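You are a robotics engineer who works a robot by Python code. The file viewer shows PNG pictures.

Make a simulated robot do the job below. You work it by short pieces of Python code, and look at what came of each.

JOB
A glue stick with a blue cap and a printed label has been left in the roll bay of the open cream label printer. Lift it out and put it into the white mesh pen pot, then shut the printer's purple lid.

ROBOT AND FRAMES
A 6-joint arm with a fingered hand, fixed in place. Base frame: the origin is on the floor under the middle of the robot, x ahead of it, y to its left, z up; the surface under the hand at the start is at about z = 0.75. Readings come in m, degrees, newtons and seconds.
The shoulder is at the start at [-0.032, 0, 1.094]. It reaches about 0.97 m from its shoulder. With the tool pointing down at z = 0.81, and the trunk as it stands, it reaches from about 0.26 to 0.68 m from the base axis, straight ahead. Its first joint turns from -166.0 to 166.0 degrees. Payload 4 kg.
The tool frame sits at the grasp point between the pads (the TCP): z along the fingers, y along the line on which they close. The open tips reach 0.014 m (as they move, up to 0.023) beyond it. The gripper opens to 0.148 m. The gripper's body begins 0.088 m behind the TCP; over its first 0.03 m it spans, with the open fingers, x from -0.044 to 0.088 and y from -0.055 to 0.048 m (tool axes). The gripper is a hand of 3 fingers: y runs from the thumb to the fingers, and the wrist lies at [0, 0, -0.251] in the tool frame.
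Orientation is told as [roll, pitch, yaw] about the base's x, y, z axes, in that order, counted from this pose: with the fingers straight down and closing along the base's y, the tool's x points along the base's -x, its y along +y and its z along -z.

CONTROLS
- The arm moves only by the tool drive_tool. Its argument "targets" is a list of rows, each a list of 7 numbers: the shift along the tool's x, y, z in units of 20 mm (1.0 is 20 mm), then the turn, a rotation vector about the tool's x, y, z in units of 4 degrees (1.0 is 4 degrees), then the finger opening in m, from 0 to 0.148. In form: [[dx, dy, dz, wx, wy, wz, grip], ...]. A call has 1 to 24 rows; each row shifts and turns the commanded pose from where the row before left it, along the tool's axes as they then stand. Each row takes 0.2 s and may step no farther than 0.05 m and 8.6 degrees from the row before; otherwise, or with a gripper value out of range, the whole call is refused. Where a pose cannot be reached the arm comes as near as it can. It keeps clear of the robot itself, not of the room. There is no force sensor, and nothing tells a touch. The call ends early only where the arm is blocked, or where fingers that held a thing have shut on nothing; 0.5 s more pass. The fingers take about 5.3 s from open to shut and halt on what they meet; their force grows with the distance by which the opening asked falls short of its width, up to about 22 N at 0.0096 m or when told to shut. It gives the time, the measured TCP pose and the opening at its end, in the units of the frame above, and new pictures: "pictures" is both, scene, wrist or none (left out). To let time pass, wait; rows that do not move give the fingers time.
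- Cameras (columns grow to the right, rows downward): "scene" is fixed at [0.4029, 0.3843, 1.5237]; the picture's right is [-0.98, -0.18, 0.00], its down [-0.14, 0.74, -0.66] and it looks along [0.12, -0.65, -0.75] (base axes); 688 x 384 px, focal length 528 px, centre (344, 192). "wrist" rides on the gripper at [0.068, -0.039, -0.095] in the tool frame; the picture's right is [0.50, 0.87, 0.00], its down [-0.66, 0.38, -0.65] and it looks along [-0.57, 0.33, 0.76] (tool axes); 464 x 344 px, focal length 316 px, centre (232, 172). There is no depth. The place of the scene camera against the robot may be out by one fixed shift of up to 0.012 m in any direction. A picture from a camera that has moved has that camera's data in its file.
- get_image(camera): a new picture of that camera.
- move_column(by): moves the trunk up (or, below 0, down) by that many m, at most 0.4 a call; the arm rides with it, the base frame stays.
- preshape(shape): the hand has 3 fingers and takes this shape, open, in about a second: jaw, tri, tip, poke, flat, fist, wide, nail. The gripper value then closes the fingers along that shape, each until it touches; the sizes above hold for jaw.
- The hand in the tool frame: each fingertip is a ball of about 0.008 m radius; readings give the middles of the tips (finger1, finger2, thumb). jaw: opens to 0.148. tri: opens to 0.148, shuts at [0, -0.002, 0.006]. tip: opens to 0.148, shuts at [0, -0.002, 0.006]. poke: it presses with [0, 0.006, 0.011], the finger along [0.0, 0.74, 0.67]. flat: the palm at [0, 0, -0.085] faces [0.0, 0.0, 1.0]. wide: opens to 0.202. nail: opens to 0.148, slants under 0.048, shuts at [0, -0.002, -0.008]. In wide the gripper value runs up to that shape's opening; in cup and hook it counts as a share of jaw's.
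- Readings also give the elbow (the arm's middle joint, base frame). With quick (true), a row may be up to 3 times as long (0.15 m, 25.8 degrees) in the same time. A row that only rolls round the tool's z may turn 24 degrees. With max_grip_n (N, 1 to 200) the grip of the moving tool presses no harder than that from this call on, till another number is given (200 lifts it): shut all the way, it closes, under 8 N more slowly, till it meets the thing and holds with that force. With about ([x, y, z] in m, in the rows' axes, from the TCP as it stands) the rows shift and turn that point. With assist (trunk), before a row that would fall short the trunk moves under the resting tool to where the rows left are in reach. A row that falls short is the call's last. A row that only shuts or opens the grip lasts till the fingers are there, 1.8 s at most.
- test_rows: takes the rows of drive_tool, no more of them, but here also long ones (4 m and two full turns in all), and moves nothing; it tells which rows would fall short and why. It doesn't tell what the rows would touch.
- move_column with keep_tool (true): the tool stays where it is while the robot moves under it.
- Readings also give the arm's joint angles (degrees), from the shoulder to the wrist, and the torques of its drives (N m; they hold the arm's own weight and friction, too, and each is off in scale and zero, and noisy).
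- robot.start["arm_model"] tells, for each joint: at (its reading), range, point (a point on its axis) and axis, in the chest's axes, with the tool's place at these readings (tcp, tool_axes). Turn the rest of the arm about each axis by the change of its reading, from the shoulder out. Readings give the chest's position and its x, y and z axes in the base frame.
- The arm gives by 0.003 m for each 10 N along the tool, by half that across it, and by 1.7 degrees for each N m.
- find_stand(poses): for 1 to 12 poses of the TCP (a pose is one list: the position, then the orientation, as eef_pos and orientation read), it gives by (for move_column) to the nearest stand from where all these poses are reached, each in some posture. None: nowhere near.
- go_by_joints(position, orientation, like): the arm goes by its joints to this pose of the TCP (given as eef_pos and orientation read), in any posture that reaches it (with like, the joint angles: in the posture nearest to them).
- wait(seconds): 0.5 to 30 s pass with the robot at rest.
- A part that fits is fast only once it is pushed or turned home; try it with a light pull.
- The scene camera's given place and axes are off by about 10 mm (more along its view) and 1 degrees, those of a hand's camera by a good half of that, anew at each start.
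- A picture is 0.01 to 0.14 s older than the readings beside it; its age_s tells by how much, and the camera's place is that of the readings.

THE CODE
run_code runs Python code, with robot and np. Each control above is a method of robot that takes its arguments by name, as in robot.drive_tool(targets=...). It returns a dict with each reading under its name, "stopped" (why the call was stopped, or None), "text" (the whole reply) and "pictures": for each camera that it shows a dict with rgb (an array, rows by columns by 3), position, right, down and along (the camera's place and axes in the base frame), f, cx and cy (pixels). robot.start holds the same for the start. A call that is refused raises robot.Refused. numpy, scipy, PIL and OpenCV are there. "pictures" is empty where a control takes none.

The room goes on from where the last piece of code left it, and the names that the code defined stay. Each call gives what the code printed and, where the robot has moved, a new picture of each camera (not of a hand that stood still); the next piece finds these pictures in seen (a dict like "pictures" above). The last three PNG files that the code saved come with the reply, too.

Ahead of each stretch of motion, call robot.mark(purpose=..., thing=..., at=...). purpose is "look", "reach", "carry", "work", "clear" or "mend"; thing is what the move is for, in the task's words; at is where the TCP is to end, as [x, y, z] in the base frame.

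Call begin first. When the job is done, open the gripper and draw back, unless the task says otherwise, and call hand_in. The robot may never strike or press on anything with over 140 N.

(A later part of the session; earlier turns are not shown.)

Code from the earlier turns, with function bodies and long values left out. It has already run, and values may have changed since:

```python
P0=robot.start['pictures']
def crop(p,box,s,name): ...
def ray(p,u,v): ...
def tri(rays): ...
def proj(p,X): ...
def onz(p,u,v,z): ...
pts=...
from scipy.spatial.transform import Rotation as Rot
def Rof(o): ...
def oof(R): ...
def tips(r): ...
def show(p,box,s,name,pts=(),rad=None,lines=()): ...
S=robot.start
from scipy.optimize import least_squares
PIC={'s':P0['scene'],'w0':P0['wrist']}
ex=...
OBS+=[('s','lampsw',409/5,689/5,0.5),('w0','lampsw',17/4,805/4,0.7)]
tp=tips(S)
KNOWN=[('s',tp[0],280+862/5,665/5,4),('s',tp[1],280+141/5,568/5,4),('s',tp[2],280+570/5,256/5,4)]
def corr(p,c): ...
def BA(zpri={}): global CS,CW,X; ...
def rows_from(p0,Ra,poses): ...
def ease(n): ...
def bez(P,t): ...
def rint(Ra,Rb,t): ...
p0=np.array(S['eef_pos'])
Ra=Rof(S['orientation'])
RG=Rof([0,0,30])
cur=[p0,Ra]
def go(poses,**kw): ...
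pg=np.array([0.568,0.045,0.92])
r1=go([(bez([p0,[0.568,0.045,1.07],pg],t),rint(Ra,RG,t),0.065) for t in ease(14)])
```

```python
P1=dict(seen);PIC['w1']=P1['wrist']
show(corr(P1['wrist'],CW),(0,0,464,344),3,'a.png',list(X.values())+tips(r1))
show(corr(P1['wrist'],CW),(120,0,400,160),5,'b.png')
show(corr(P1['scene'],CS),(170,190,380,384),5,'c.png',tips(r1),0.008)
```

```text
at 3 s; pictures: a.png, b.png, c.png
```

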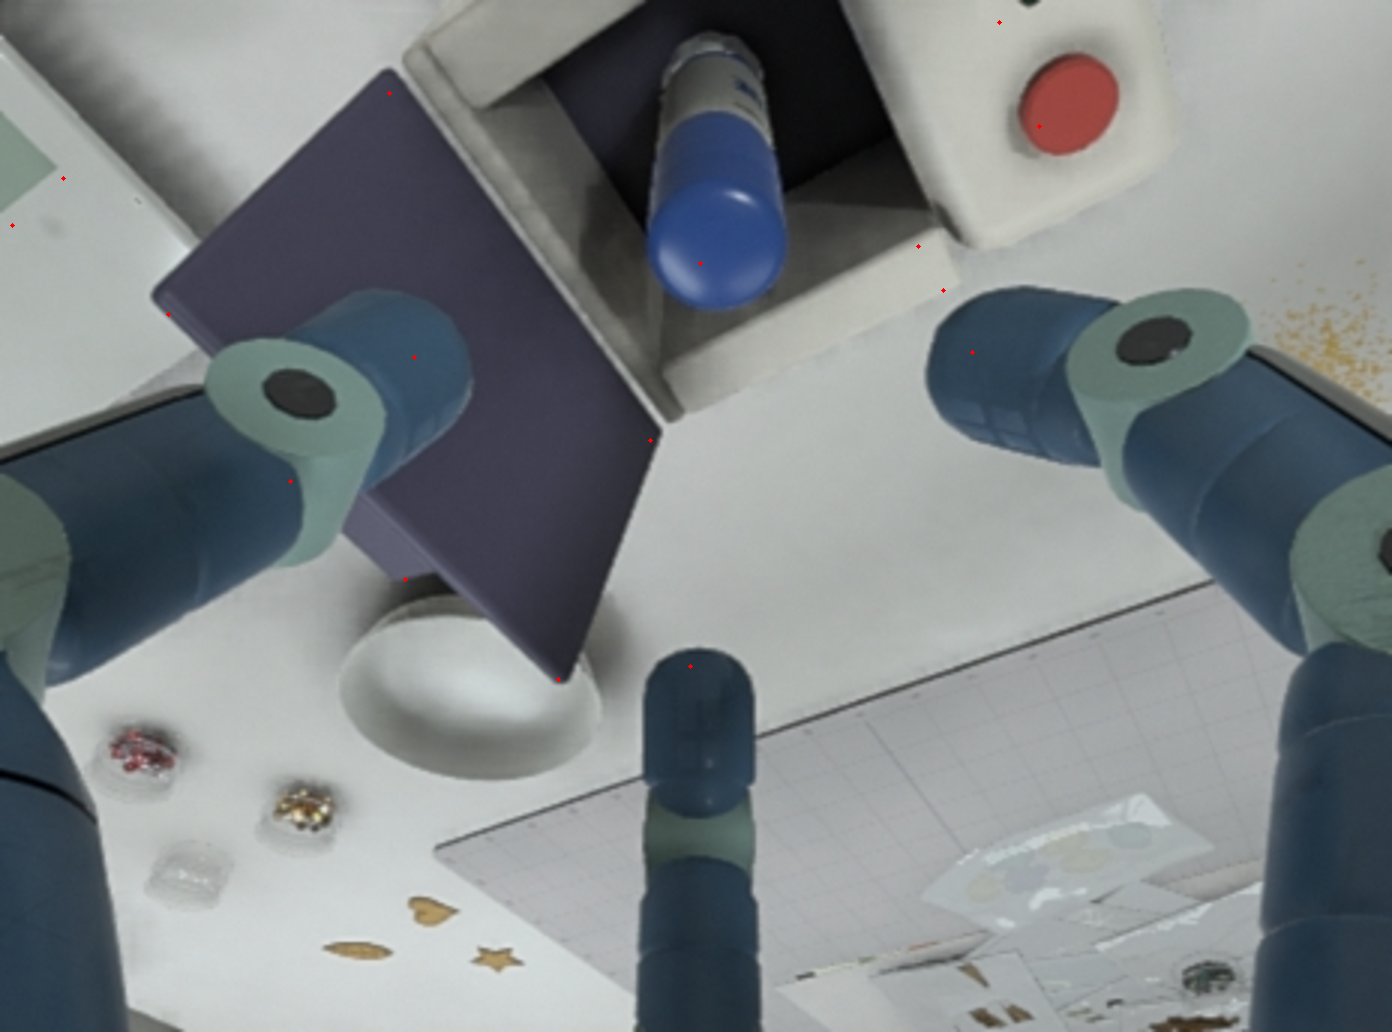

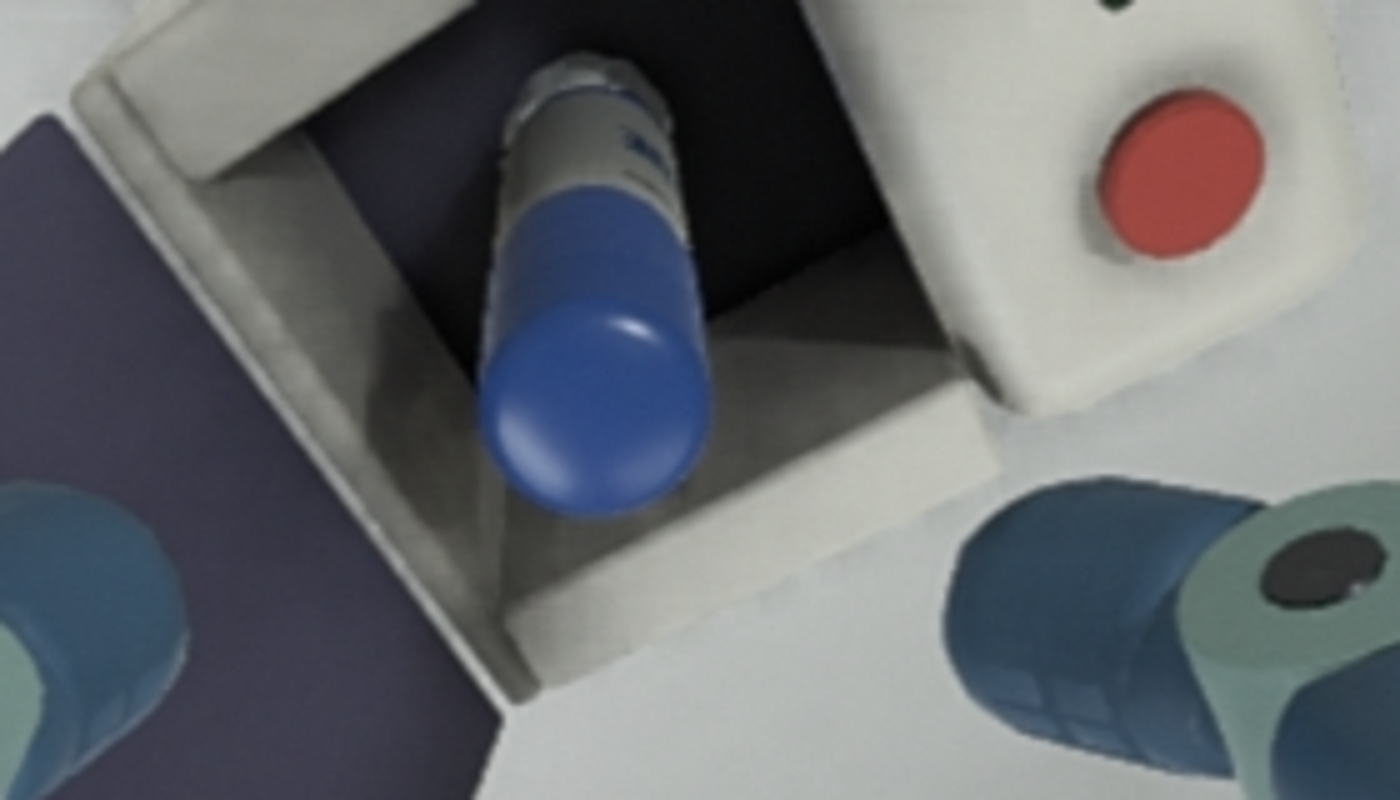

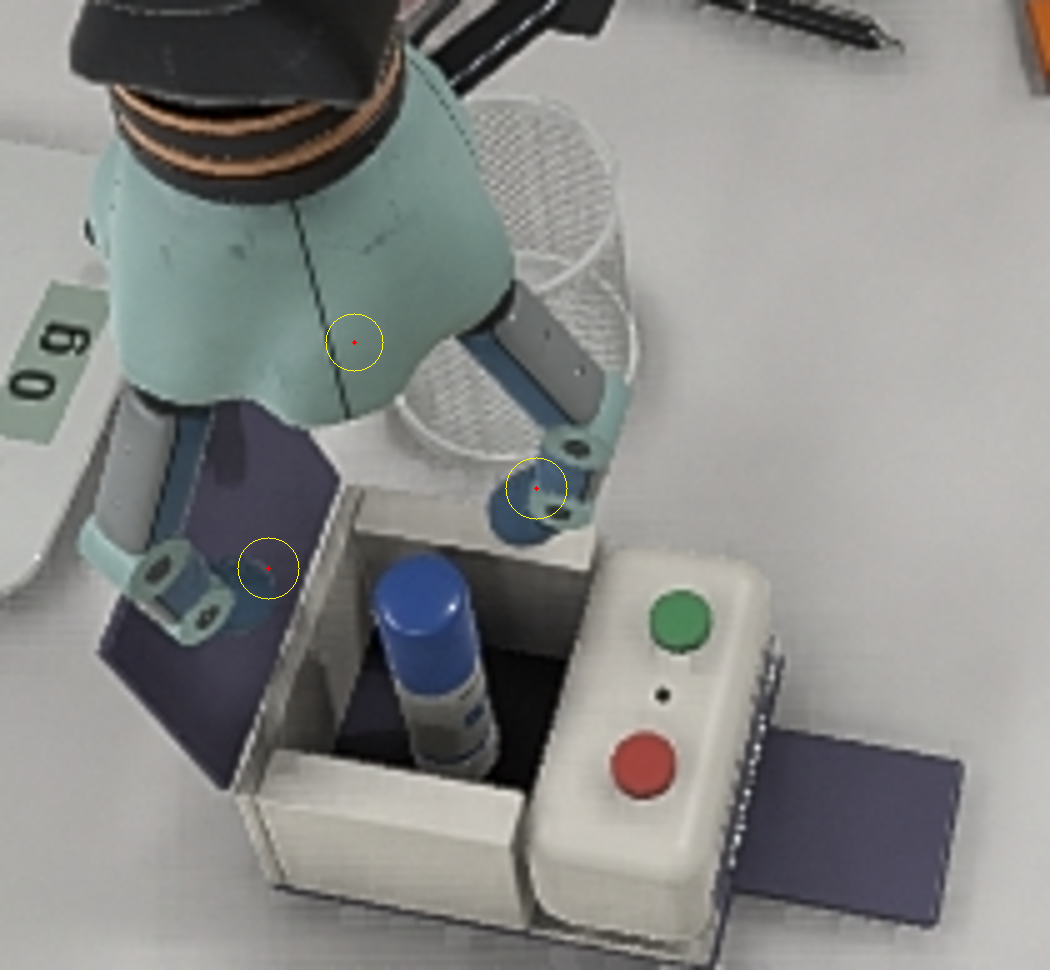

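```python
n5={'red':(1184,173,.3),'led':(1116,-8,.7),'captop':(596,415,1.5),'wallL_front_in':(966,376,1),'wallL_front_out':(1003,468,1),'lidhR':(50,110,.8),'lidhL':(505,716,.8)}
for k,(u,v,s) in n5.items(): OBS.append(('w1',k,120+u/5,v/5,s))
n3={'lidtipR':(152,295,.8),'lidtipL':(565,686,.8),'tabL':(395,580,1),'d3':(57,167,.7),'sq':(0,0,0)}
for k,(u,v,s) in n3.items():
    if s: OBS.append(('w1',k,u/3,v/3,s))
for k,a,b in [('star',(883,790),(497,958)),('leaf',(798,808),(357,950)),('heart',(827,766),(431,911)),('matc',(810,720),(434,850))]:
    OBS+=[('w0',k,a[0]/3,a[1]/3,.4),('w1',k,b[0]/3,b[1]/3,.4)]
tp=tips(r1)
KNOWN+=[('s',tp[0],170+521/5,190+513/5,2),('s',tp[1],170+243/5,190+594/5,2)]
BA()
show(corr(P1['wrist'],CW),(0,0,464,344),3,'a.png',tips(r1),0.008)
show(corr(P1['scene'],CS),(170,190,380,384),5,'c.png',tips(r1),0.008)
```

```text
known s [0.863  0.3224]
known s [2.1681 1.097 ]
known s [0.7804 2.16  ]
known s [-0.6261  0.0102]
known s [-0.2749  0.0825]
CS [0.0166 0.0022 0.0316] [-0.3271  0.6224 -0.767 ] CW [ 0.0021 -0.0017  0.0014] [ 0.2977 -0.1969 -0.1148] [0.0024 0.0036 0.0021]
captop [0.5622 0.0413 0.8576] [0.002  0.0024 0.0042]
d1 [ 0.7379 -0.0866  0.7738] [0.0037 0.0031 0.0054]
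d2 [ 0.7162 -0.0878  0.7728] [0.0035 0.0031 0.0053]
d3 [ 0.7146 -0.0275  0.7736] [0.0033 0.0027 0.0051]
d4 [ 0.7367 -0.0271  0.7744] [0.0034 0.003  0.0051]
green [0.4968 0.0194 0.8238] [0.0018 0.0023 0.0041]
heart [0.9141 0.3448 0.7554] [0.007  0.006  0.0056]
lampsw [ 1.0241 -0.2916  0.7761] [0.0077 0.0051 0.0073]
leaf [0.9832 0.3599 0.7552] [0.0081 0.0061 0.0058]
led [0.4971 0.0417 0.8218] [0.0017 0.0022 0.0041]
lidhL [0.6056 0.0912 0.8211] [0.0021 0.0022 0.004 ]
lidhR [ 0.6058 -0.007   0.8217] [0.0022 0.0025 0.0044]
lidtipL [0.6253 0.0915 0.8931] [0.002  0.0023 0.0037]
lidtipR [ 0.6261 -0.0068  0.8934] [0.0022 0.0026 0.0039]
logo [ 0.9026 -0.0562  0.7713] [0.0049 0.0036 0.0057]
matc [0.8645 0.2909 0.7595] [0.0064 0.0056 0.0057]
pentip [ 0.6176 -0.2769  0.7609] [0.0044 0.0037 0.0072]
potbase [ 0.5832 -0.0951  0.7596] [0.0032 0.003  0.0059]
potrim [ 0.583  -0.0951  0.8486] [0.0028 0.0029 0.0049]
red [0.4965 0.0632 0.8241] [0.0017 0.0021 0.004 ]
spot [ 0.7996 -0.0098  0.7727] [0.0038 0.0031 0.0052]
star [0.9207 0.412  0.7535] [0.0069 0.0065 0.0053]
tabL [0.6401 0.0568 0.8864] [0.0023 0.0025 0.0039]
tabR [0.6392 0.0279 0.887 ] [0.0025 0.0027 0.0044]
tare [ 0.7274 -0.1124  0.7733] [0.0034 0.003  0.005 ]
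trayL [0.4136 0.066  0.759 ] [0.0018 0.0023 0.0048]
trayR [0.4138 0.0163 0.7599] [0.0019 0.0024 0.0048]
wallL_front_in [0.5269 0.0758 0.8204] [0.0018 0.0022 0.0042]
wallL_front_out [0.5269 0.0901 0.8203] [0.0018 0.0022 0.0042]
wallR_front_in [0.5264 0.0064 0.8198] [0.0023 0.0026 0.0048]
wallR_front_out [ 0.5275 -0.0069  0.8204] [0.0023 0.0026 0.0049]
at 3 s; pictures: a.png, c.png
```

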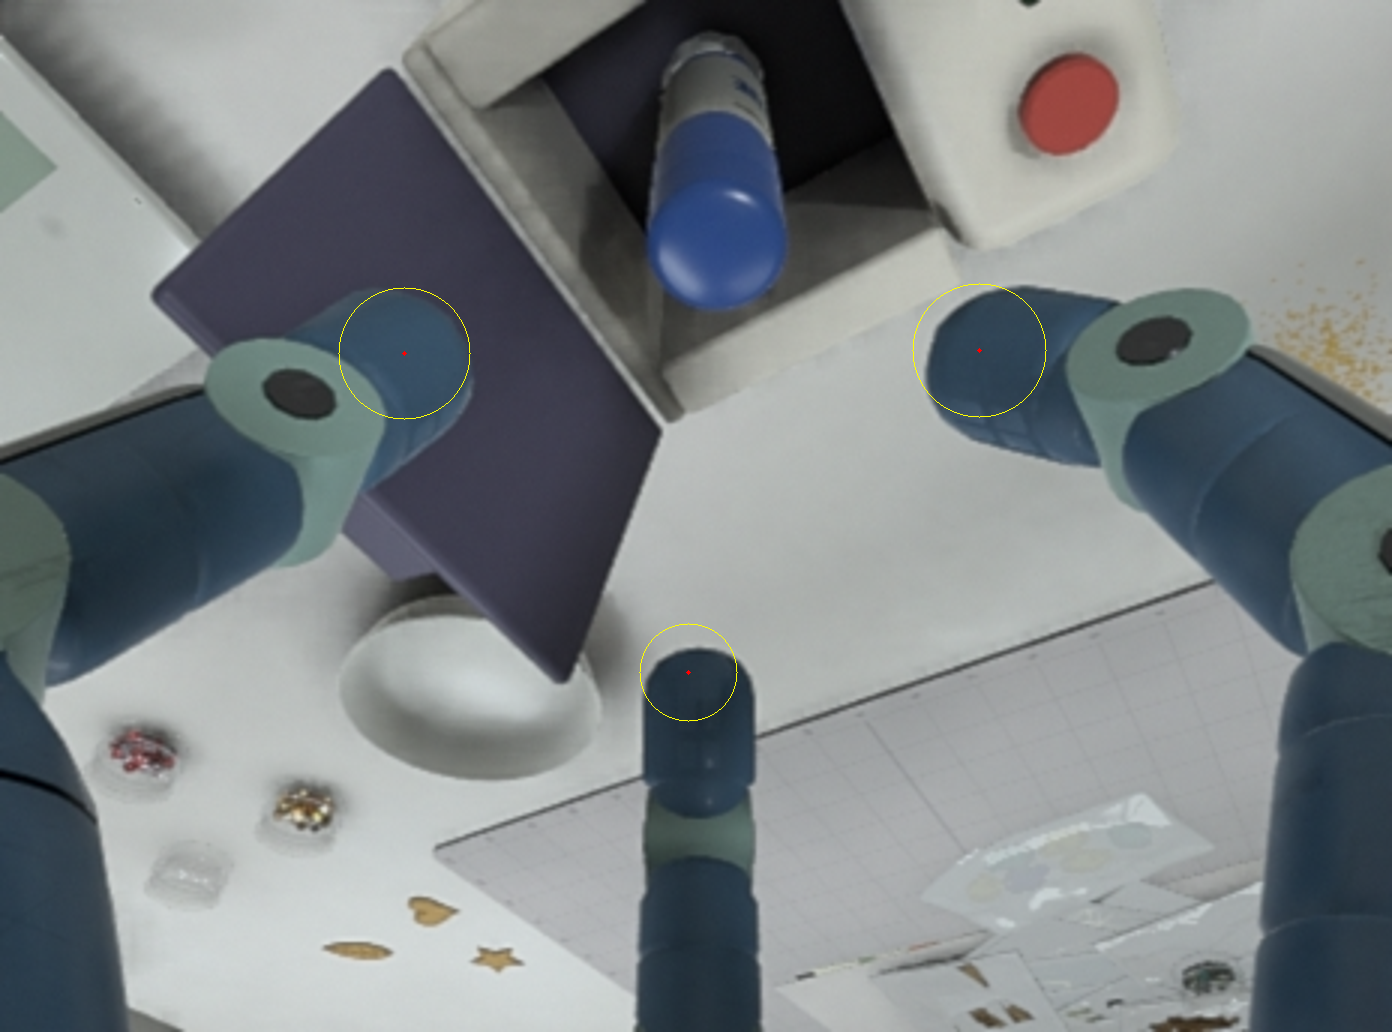

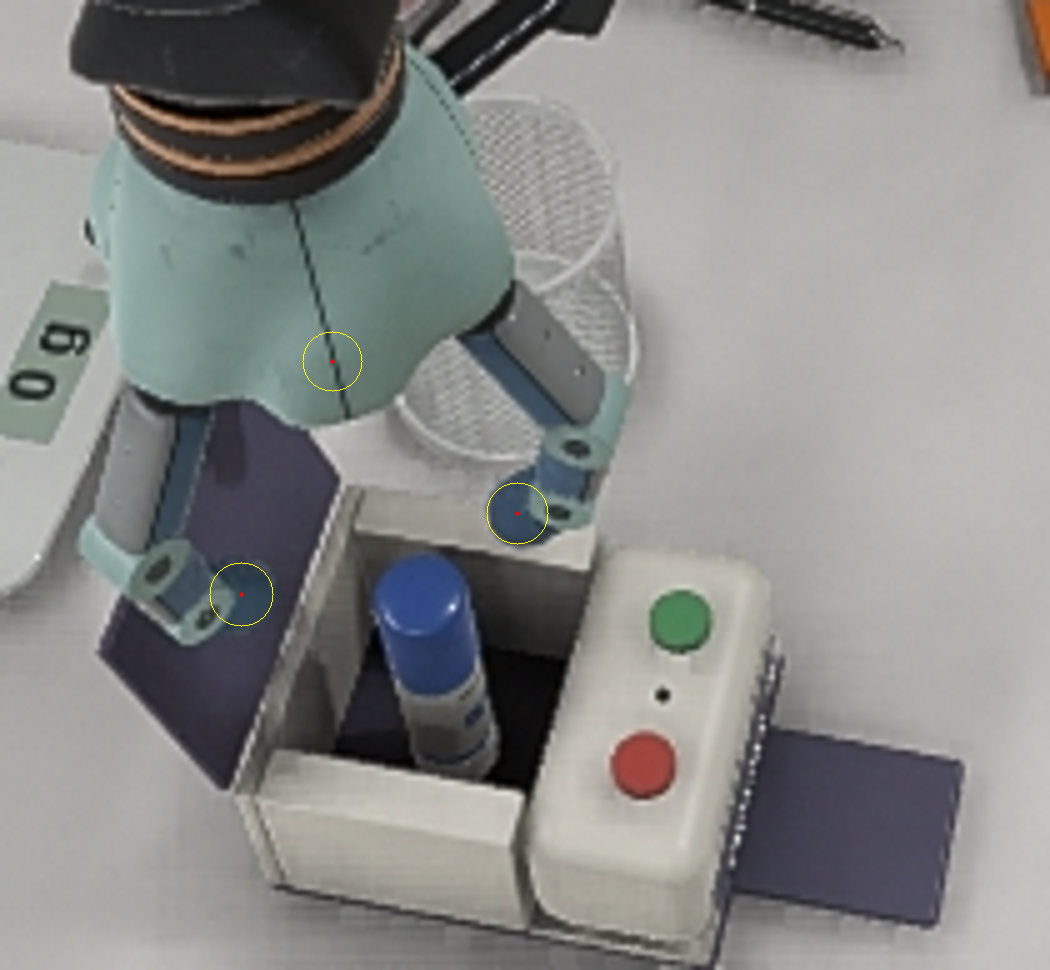

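```python
KNOWN+=[('w1',tp[0],998/3,358/3,4),('w1',tp[1],699/3,700/3,4),('w1',tp[2],400/3,360/3,4)]
ZP={'star':(0.751,0.005),'heart':(0.751,0.005)}
BA(ZP)
cs=corr(P1['scene'],CS);cw=corr(P1['wrist'],CW);cs0=corr(P0['scene'],CS);cw0=corr(P0['wrist'],CW)
def onpl(p,u,v,ax,val):
    o,d=ray(p,u,v);return o+d*(val-o[ax])/d[ax]
e=np.array(r1['eef_pos'])
for w in (0.009,0.011):
    print(w,'distal',onpl(cs,170+560/5,190+513/5,1,e[1]+w)-e,onpl(cw,1153/3,340/3,1,e[1]-w)-e,'mid',onpl(cs,170+575/5,190+447/5,1,e[1]+w)-e,onpl(cw,1430/3,545/3,1,e[1]-w)-e)
def circ(c,r): 
    a=np.linspace(0,2*np.pi,50);return np.array(c)+r*np.c_[np.cos(a),np.sin(a),0*a]
c=X['captop']
L=[circ(X['potrim'],0.0385),circ(X['potbase'],0.0385),circ(c,0.0122),circ(c-[0,0,0.098],0.0122),circ(c-[0,0,0.033],0.0122)]
show(cs0,(170,190,380,384),5,'a.png',lines=L)
show(cw0,(120,0,330,200),5,'b.png',lines=L)
show(cw,(120,0,400,160),5,'c.png',lines=L)
```

```text
known s [ 1.5136 -0.5215]
known s [2.2368 0.2387]
known s [1.2141 0.8527]
known s [-0.3706 -0.5781]
known s [-0.1026 -0.4472]
known w1 [-1.6711  1.4438]
known w1 [-1.476 -4.962]
known w1 [2.5153 1.8506]
CS [0.0171 0.001  0.0334] [-0.5191  0.5421 -0.7369] CW [ 0.001  -0.0035  0.0034] [ 0.2461 -0.1598 -0.0682] [0.0009 0.001  0.0015]
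captop [0.563  0.0409 0.8548] [0.0012 0.0012 0.0023]
d1 [ 0.7393 -0.087   0.7703] [0.003  0.0018 0.0039]
d2 [ 0.7175 -0.0881  0.7693] [0.0028 0.0018 0.0039]
d3 [ 0.716  -0.0279  0.7701] [0.0025 0.0014 0.0034]
d4 [ 0.7381 -0.0273  0.771 ] [0.0026 0.0018 0.0037]
green [0.4976 0.0191 0.8209] [0.001  0.001  0.0019]
heart [0.9166 0.346  0.7518] [0.0049 0.0043 0.0035]
lampsw [ 1.0265 -0.2926  0.7719] [0.0071 0.0036 0.0062]
leaf [0.9855 0.3607 0.7519] [0.007  0.0053 0.0046]
led [0.4979 0.0414 0.8189] [0.0009 0.0009 0.0017]
lidhL [0.6066 0.091  0.8182] [0.0011 0.0012 0.002 ]
lidhR [ 0.6068 -0.0074  0.8186] [0.0014 0.0011 0.0025]
lidtipL [0.6262 0.0911 0.8904] [0.001  0.0012 0.0016]
lidtipR [ 0.627  -0.0073  0.8906] [0.0014 0.0011 0.0019]
logo [ 0.9046 -0.0566  0.7677] [0.0042 0.0024 0.0045]
matc [0.8663 0.2914 0.7564] [0.0056 0.0048 0.0046]
pentip [ 0.6189 -0.2777  0.7566] [0.0039 0.0025 0.0061]
potbase [ 0.5843 -0.0955  0.756 ] [0.0026 0.0018 0.0045]
potrim [ 0.5839 -0.0956  0.8454] [0.0022 0.0016 0.0034]
red [0.4973 0.063  0.8212] [0.0009 0.0009 0.0016]
spot [ 0.8012 -0.0101  0.7693] [0.003  0.002  0.0039]
star [0.9224 0.4125 0.7506] [0.0049 0.0047 0.0034]
tabL [0.641  0.0564 0.8837] [0.0015 0.0013 0.002 ]
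tabR [0.6401 0.0275 0.8842] [0.0018 0.0016 0.0028]
tare [ 0.7288 -0.1128  0.7697] [0.0027 0.0015 0.0034]
trayL [0.4142 0.0659 0.7559] [0.0011 0.0013 0.0027]
trayR [0.4145 0.0161 0.7567] [0.0013 0.0013 0.0028]
wallL_front_in [0.5277 0.0756 0.8175] [0.001  0.0012 0.0022]
wallL_front_out [0.5277 0.0899 0.8175] [0.001  0.0012 0.0022]
wallR_front_in [0.5272 0.0061 0.8168] [0.0017 0.0015 0.0032]
wallR_front_out [ 0.5283 -0.0073  0.8173] [0.0017 0.0015 0.0033]
0.009 distal [-0.0539  0.009   0.0129] [-0.0528 -0.009   0.0146] mid [-0.0599  0.009   0.0452] [-0.0591 -0.009   0.0457]
0.011 distal [-0.0547  0.011   0.0166] [-0.0524 -0.011   0.0172] mid [-0.0607  0.011   0.0486] [-0.0584 -0.011   0.0473]
at 3 s; pictures: a.png, b.png, c.png
```

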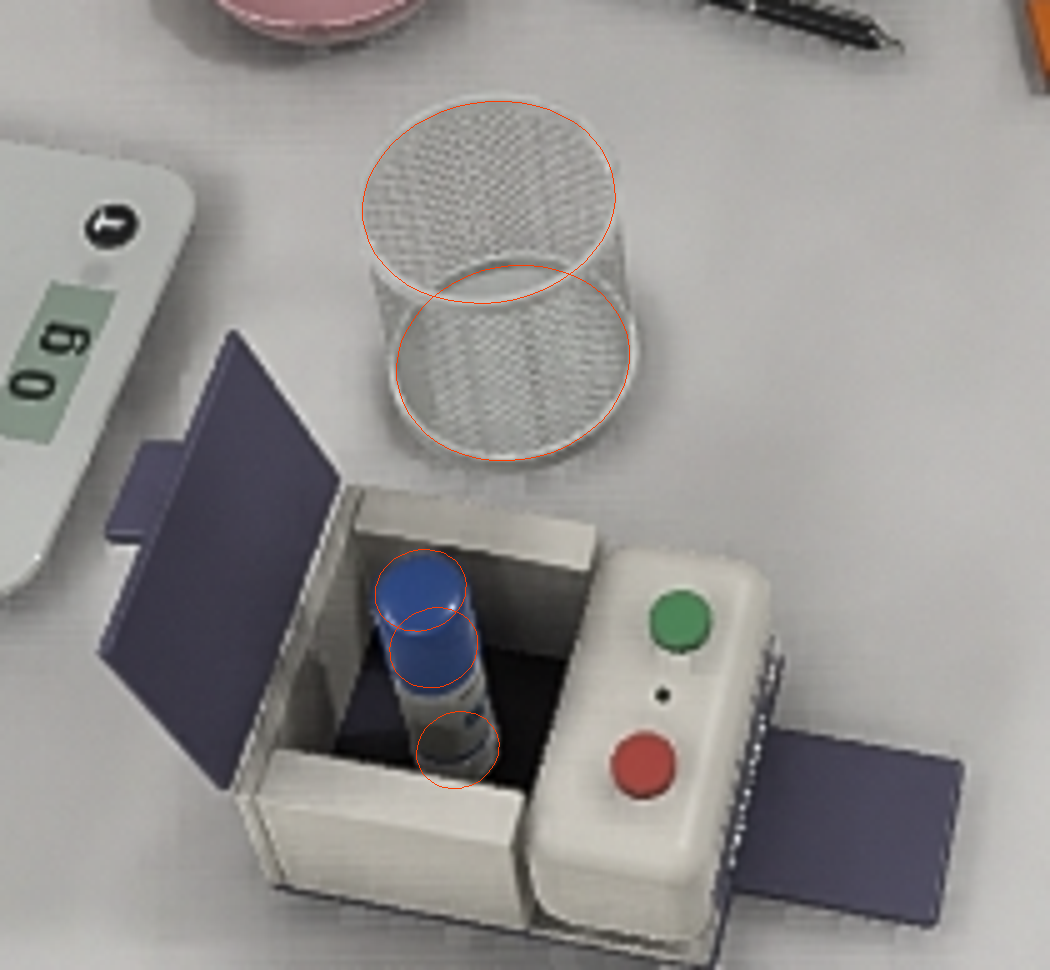

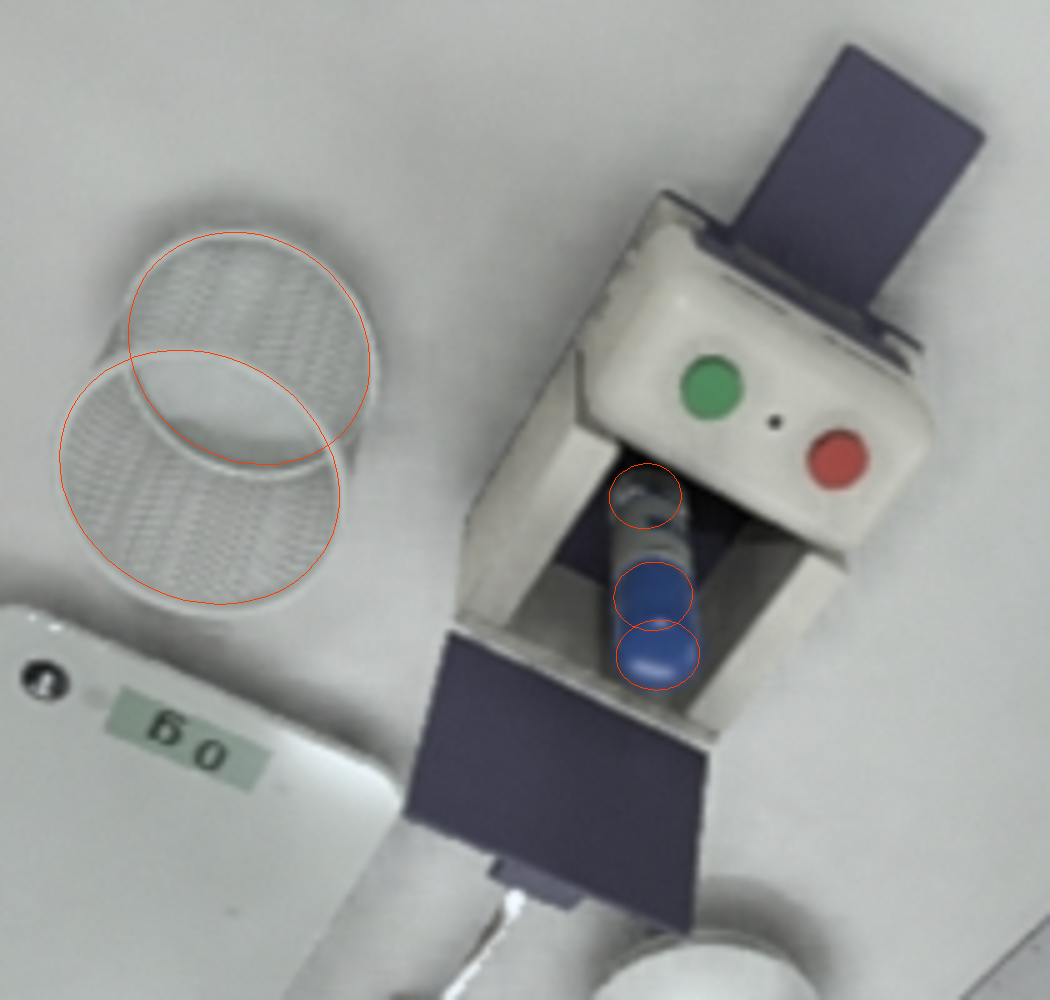

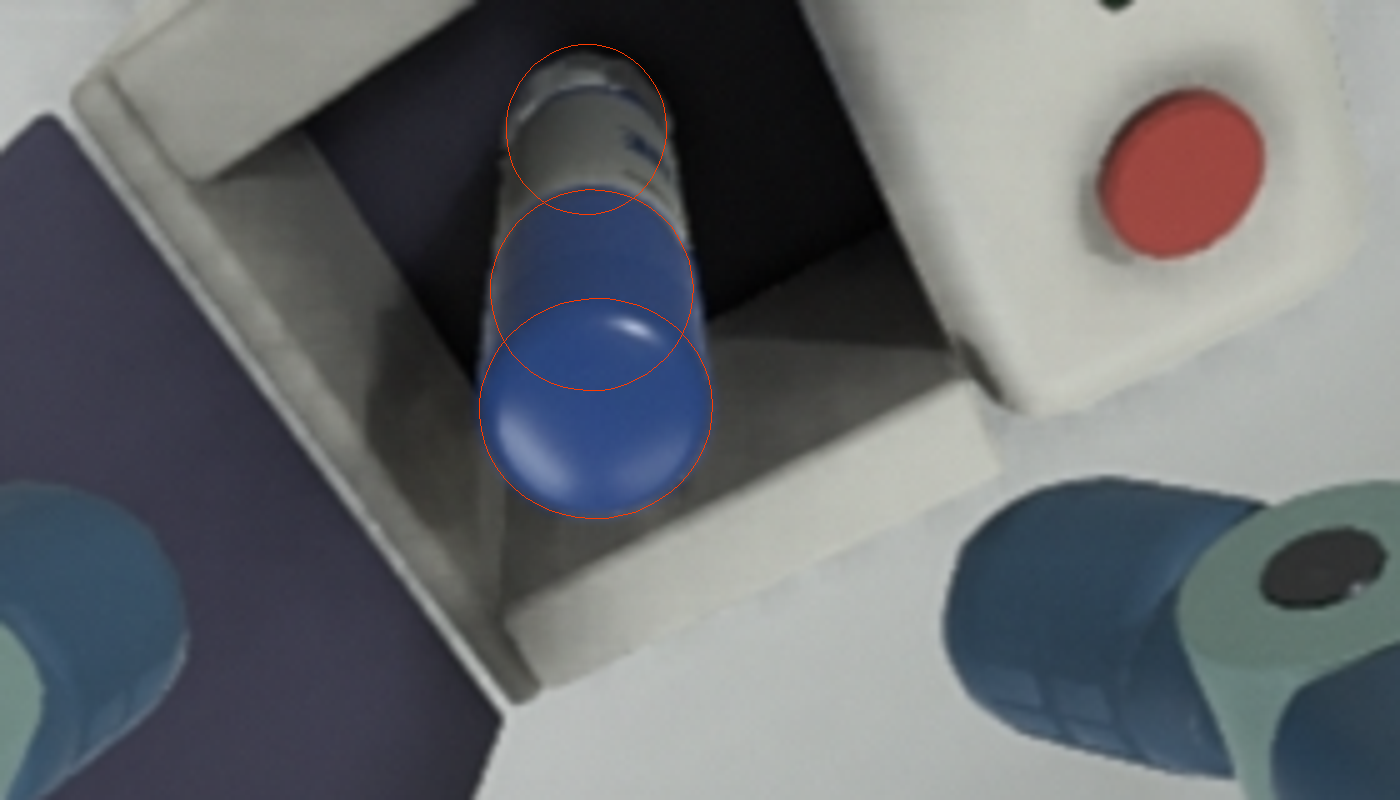

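```python
g=np.array([0.5627,0.0413,0.852])
robot.mark(purpose='reach',thing='glue stick',at=g.tolist())
a=cur[0].copy()
r2=go([(bez([a,[g[0],g[1],0.89],g],t),RG,0.042) for t in ease(6)])
```

```text
time: 4.8
eef_pos: [0.5668, 0.0394, 0.8516]
orientation: [0.0, 0.1, 29.8]
grip_width: 0.0419
shape: jaw
fingertips: [[0.0248, 0.0145, 0.006], [-0.0248, 0.0132, 0.0063], [0.0005, -0.0295, 0.005]]
joint angles: [-3.8, 41.7, 0.0, 80.5, -0.8, 48.9, -115.5]
joint torques: [0.27, -18.01, 0.44, -5.11, -0.08, 0.06, 0.03]
elbow: [0.2828, 0.019, 1.3041]
joints allow a turn about the tool's z of: [280.0, -50.0]
trunk travel left (down, up): [-0.246, 0.071]
chest position: [-0.0596, 0.0011, 1.0986]
chest axes: [[0.9876, 0.0, -0.1568], [0.0, 1.0, 0.0], [0.1568, 0.0, 0.9876]]
at 5 s; pictures: scene, wrist
```

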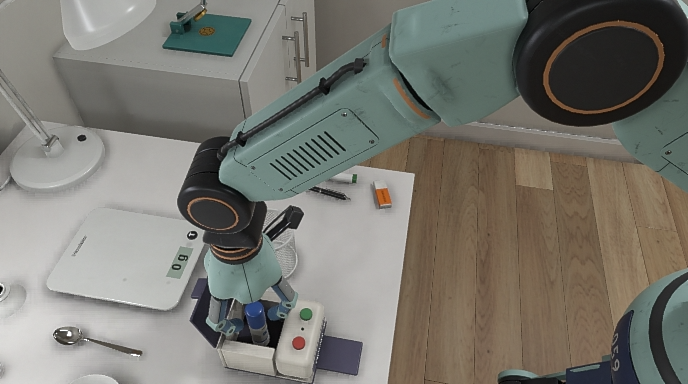

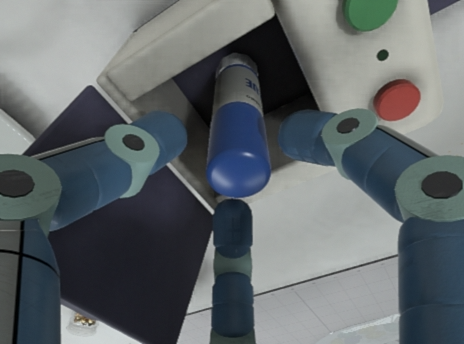

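```python
P2=dict(seen)
print(P2['wrist']['position'],np.array(r2['eef_pos'])+Rof(r2['orientation'])@[0.068,-0.039,-0.095])
print(P1['wrist']['position'],np.array(r1['eef_pos'])+Rof(r1['orientation'])@[0.068,-0.039,-0.095])
show(corr(P2['wrist'],CW),(0,0,464,344),3,'a.png',list(X.values())+tips(r2),lines=L[2:])
show(corr(P2['scene'],CS),(170,190,380,384),5,'c.png',tips(r2),0.008)
```

```text
[ 0.5268 -0.0282  0.9475] [ 0.5273 -0.0282  0.9467]
[ 0.5308 -0.0234  1.0158] [ 0.5294 -0.0231  1.0154]
at 5 s; pictures: a.png, c.png
```

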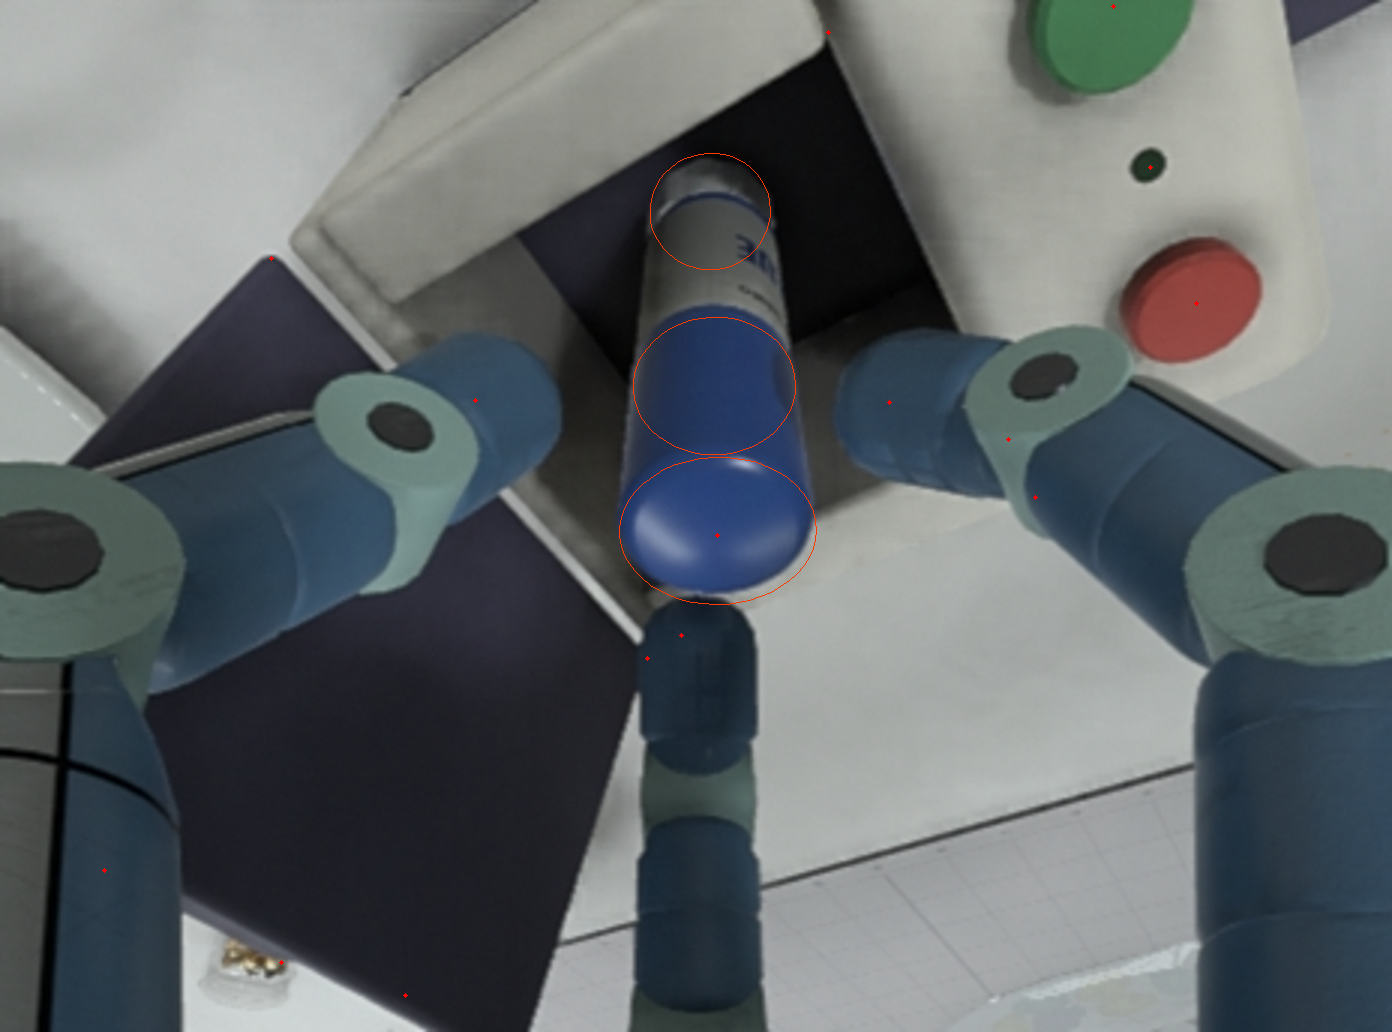

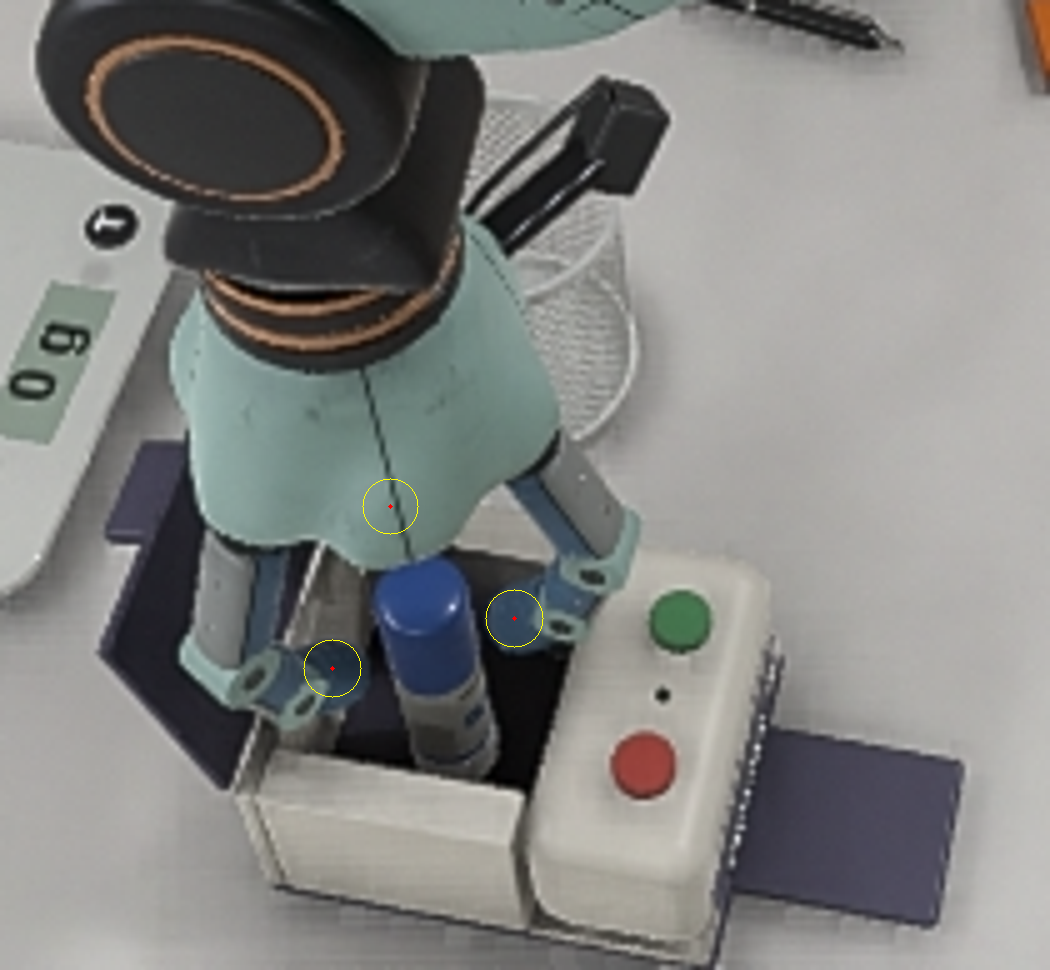

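```python
g2=cur[0]+[-0.0023,0.001,0]
r3=go([(g2,RG,0.036),(g2,RG,0.0)],max_grip_n=10)
```

```text
time: 6.4
eef_pos: [0.5633, 0.0392, 0.8535]
orientation: [0.0, 0.1, 29.8]
grip_width: 0.0202
shape: jaw
fingertips: [[0.0159, 0.009, 0.0058], [-0.0165, 0.0084, 0.0063], [0.0004, -0.0171, 0.0055]]
joint angles: [-3.9, 41.3, 0.0, 81.3, -0.9, 48.4, -115.4]
joint torques: [0.19, -17.33, 0.47, -5.41, -0.07, 0.12, 0.0]
elbow: [0.2796, 0.0169, 1.3037]
joints allow a turn about the tool's z of: [280.0, -50.0]
trunk travel left (down, up): [-0.246, 0.071]
chest position: [-0.0595, 0.0011, 1.0985]
chest axes: [[0.9876, 0.0, -0.1569], [0.0, 1.0, 0.0], [0.1569, 0.0, 0.9876]]
at 6 s; pictures: scene, wrist
```

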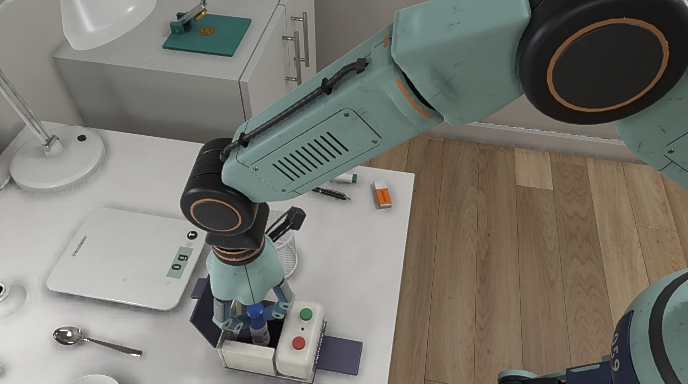

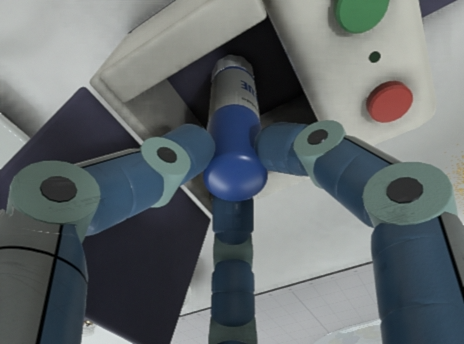

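```python
P3=dict(seen)
pot=np.array([0.584,-0.0955,0.0])
robot.mark(purpose='carry',thing='glue stick',at=[0.584,-0.0955,0.853])
a=cur[0].copy();Z=np.array([0,0,1.])
path=[bez([a,a+0.09*Z,a+0.145*Z,pot+0.985*Z,pot+0.958*Z],t) for t in ease(15)]
print(np.array(path))
r4=go([(q,RG,0.0) for q in path])
```

```text
[[ 0.5604  0.0423  0.8566]
 [ 0.5604  0.0422  0.869 ]
 [ 0.5605  0.0417  0.887 ]
 [ 0.5608  0.0397  0.9081]
 [ 0.5617  0.0346  0.9294]
 [ 0.5634  0.0246  0.9484]
 [ 0.5661  0.009   0.9633]
 [ 0.5696 -0.0116  0.9729]
 [ 0.5736 -0.0348  0.9771]
 [ 0.5775 -0.0573  0.9767]
 [ 0.5806 -0.0756  0.9731]
 [ 0.5827 -0.0877  0.968 ]
 [ 0.5837 -0.0937  0.963 ]
 [ 0.584  -0.0954  0.9594]
 [ 0.584  -0.0955  0.958 ]]
time: 9.8
eef_pos: [0.5841, -0.0967, 0.9577]
orientation: [0.0, 0.1, 29.8]
grip_width: 0.0203
shape: jaw
fingertips: [[0.0159, 0.009, 0.0058], [-0.0165, 0.0084, 0.0063], [0.0004, -0.0171, 0.0055]]
joint angles: [9.2, 37.2, 0.0, 70.0, 1.6, 64.0, -129.6]
joint torques: [0.44, -18.32, 0.38, -6.05, -0.12, 0.03, 0.06]
elbow: [0.2639, -0.0391, 1.3272]
joints allow a turn about the tool's z of: [300.0, -40.0]
trunk travel left (down, up): [-0.246, 0.071]
chest position: [-0.0595, 0.0011, 1.0986]
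chest axes: [[0.9876, 0.0, -0.1568], [0.0, 1.0, 0.0], [0.1568, 0.0, 0.9876]]
at 10 s; pictures: scene, wrist
```

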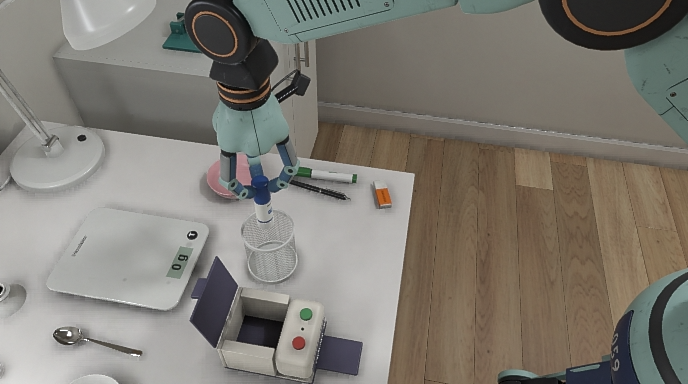

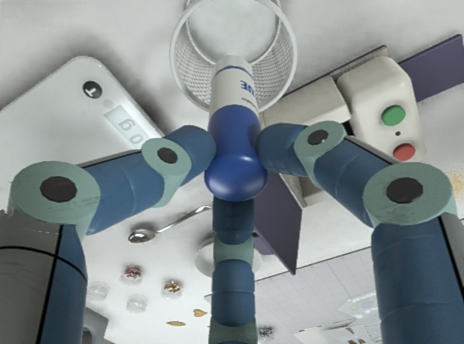

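```python
P4=dict(seen)
c4=corr(P4['wrist'],CW);s4=corr(P4['scene'],CS)
e=np.array(r4['eef_pos'])
print(P4['wrist']['position']-Rof(r4['orientation'])@[0.068,-0.039,-0.095])
L=[circ([0.585,-0.096,0.8454],0.040),circ([0.585,-0.096,0.756],0.040),circ(e+[0,0,0.0015],0.0122),circ(e-[0,0,0.095],0.0122)]
show(c4,(60,0,440,220),4,'a.png',X.values(),lines=L)
show(s4,(190,140,340,300),6,'b.png',lines=L)
show(s4,(180,240,380,384),6,'c.png')
```

```text
[ 0.5841 -0.0959  0.9585]
at 10 s; pictures: a.png, b.png, c.png
```

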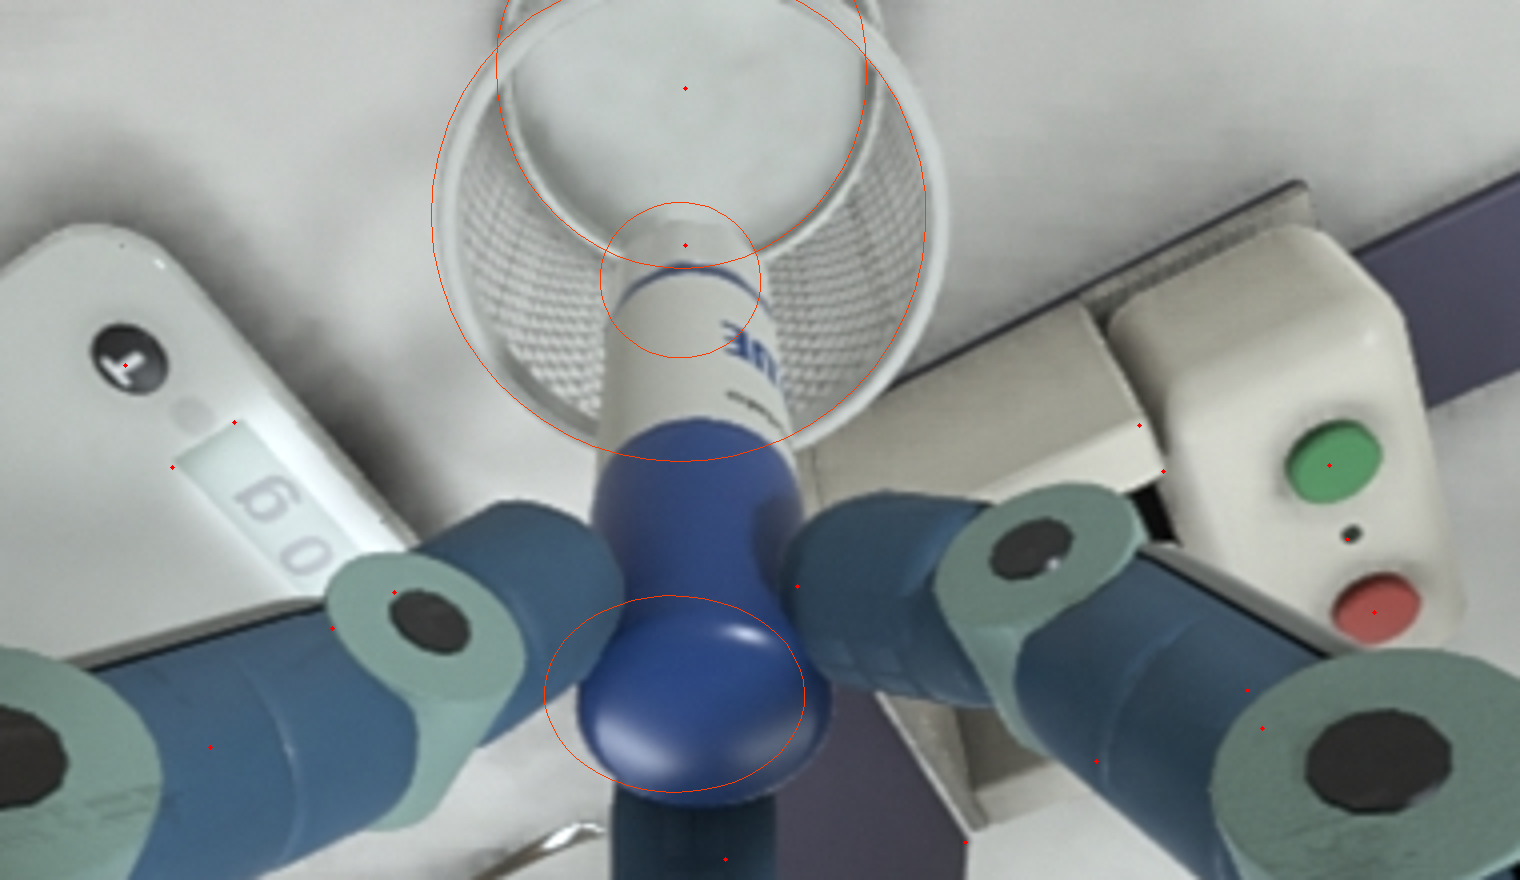

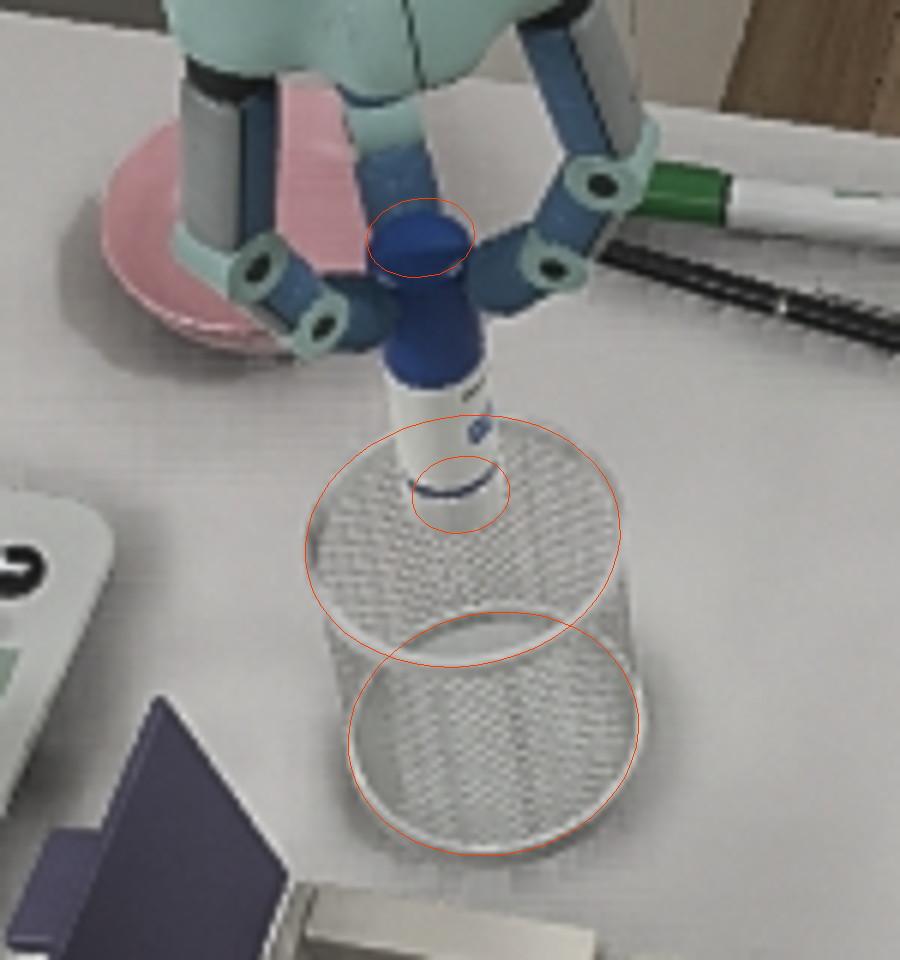

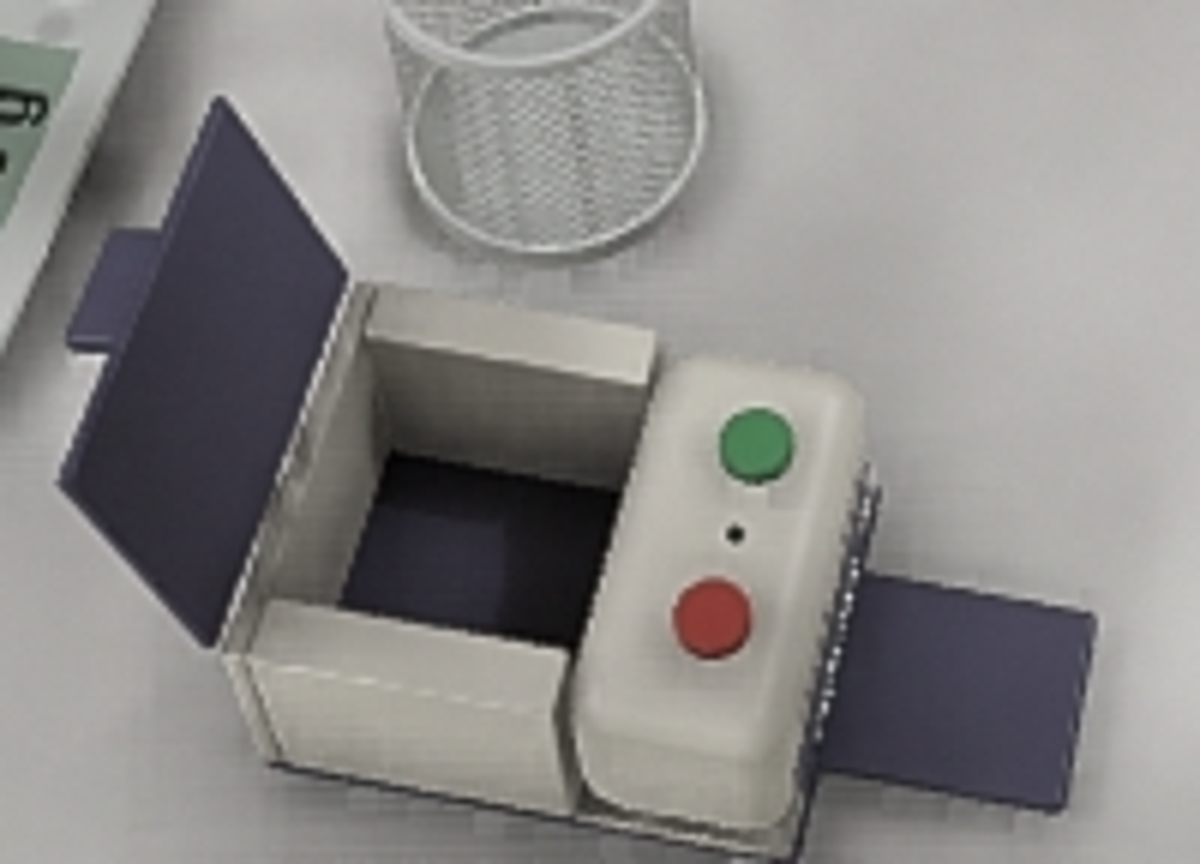

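```python
a=cur[0].copy();b=np.array([0.583,-0.095,0.8535])
r5=go([(a+(b-a)*t,RG,0.0) for t in ease(9)])
```

```text
time: 11.8
eef_pos: [0.5834, -0.0946, 0.8521]
orientation: [0.0, 0.1, 29.8]
grip_width: 0.0203
shape: jaw
fingertips: [[0.0159, 0.009, 0.0058], [-0.0165, 0.0084, 0.0063], [0.0004, -0.0171, 0.0055]]
joint angles: [8.9, 45.2, 0.0, 73.4, 1.7, 52.6, -129.6]
joint torques: [1.19, -19.18, 0.39, -5.69, -0.04, 0.05, -0.07]
elbow: [0.2895, -0.0458, 1.2836]
joints allow a turn about the tool's z of: [300.0, -40.0]
trunk travel left (down, up): [-0.246, 0.071]
chest position: [-0.0595, 0.0011, 1.0986]
chest axes: [[0.9876, 0.0, -0.1568], [0.0, 1.0, 0.0], [0.1568, 0.0, 0.9876]]
at 12 s; pictures: scene, wrist
```

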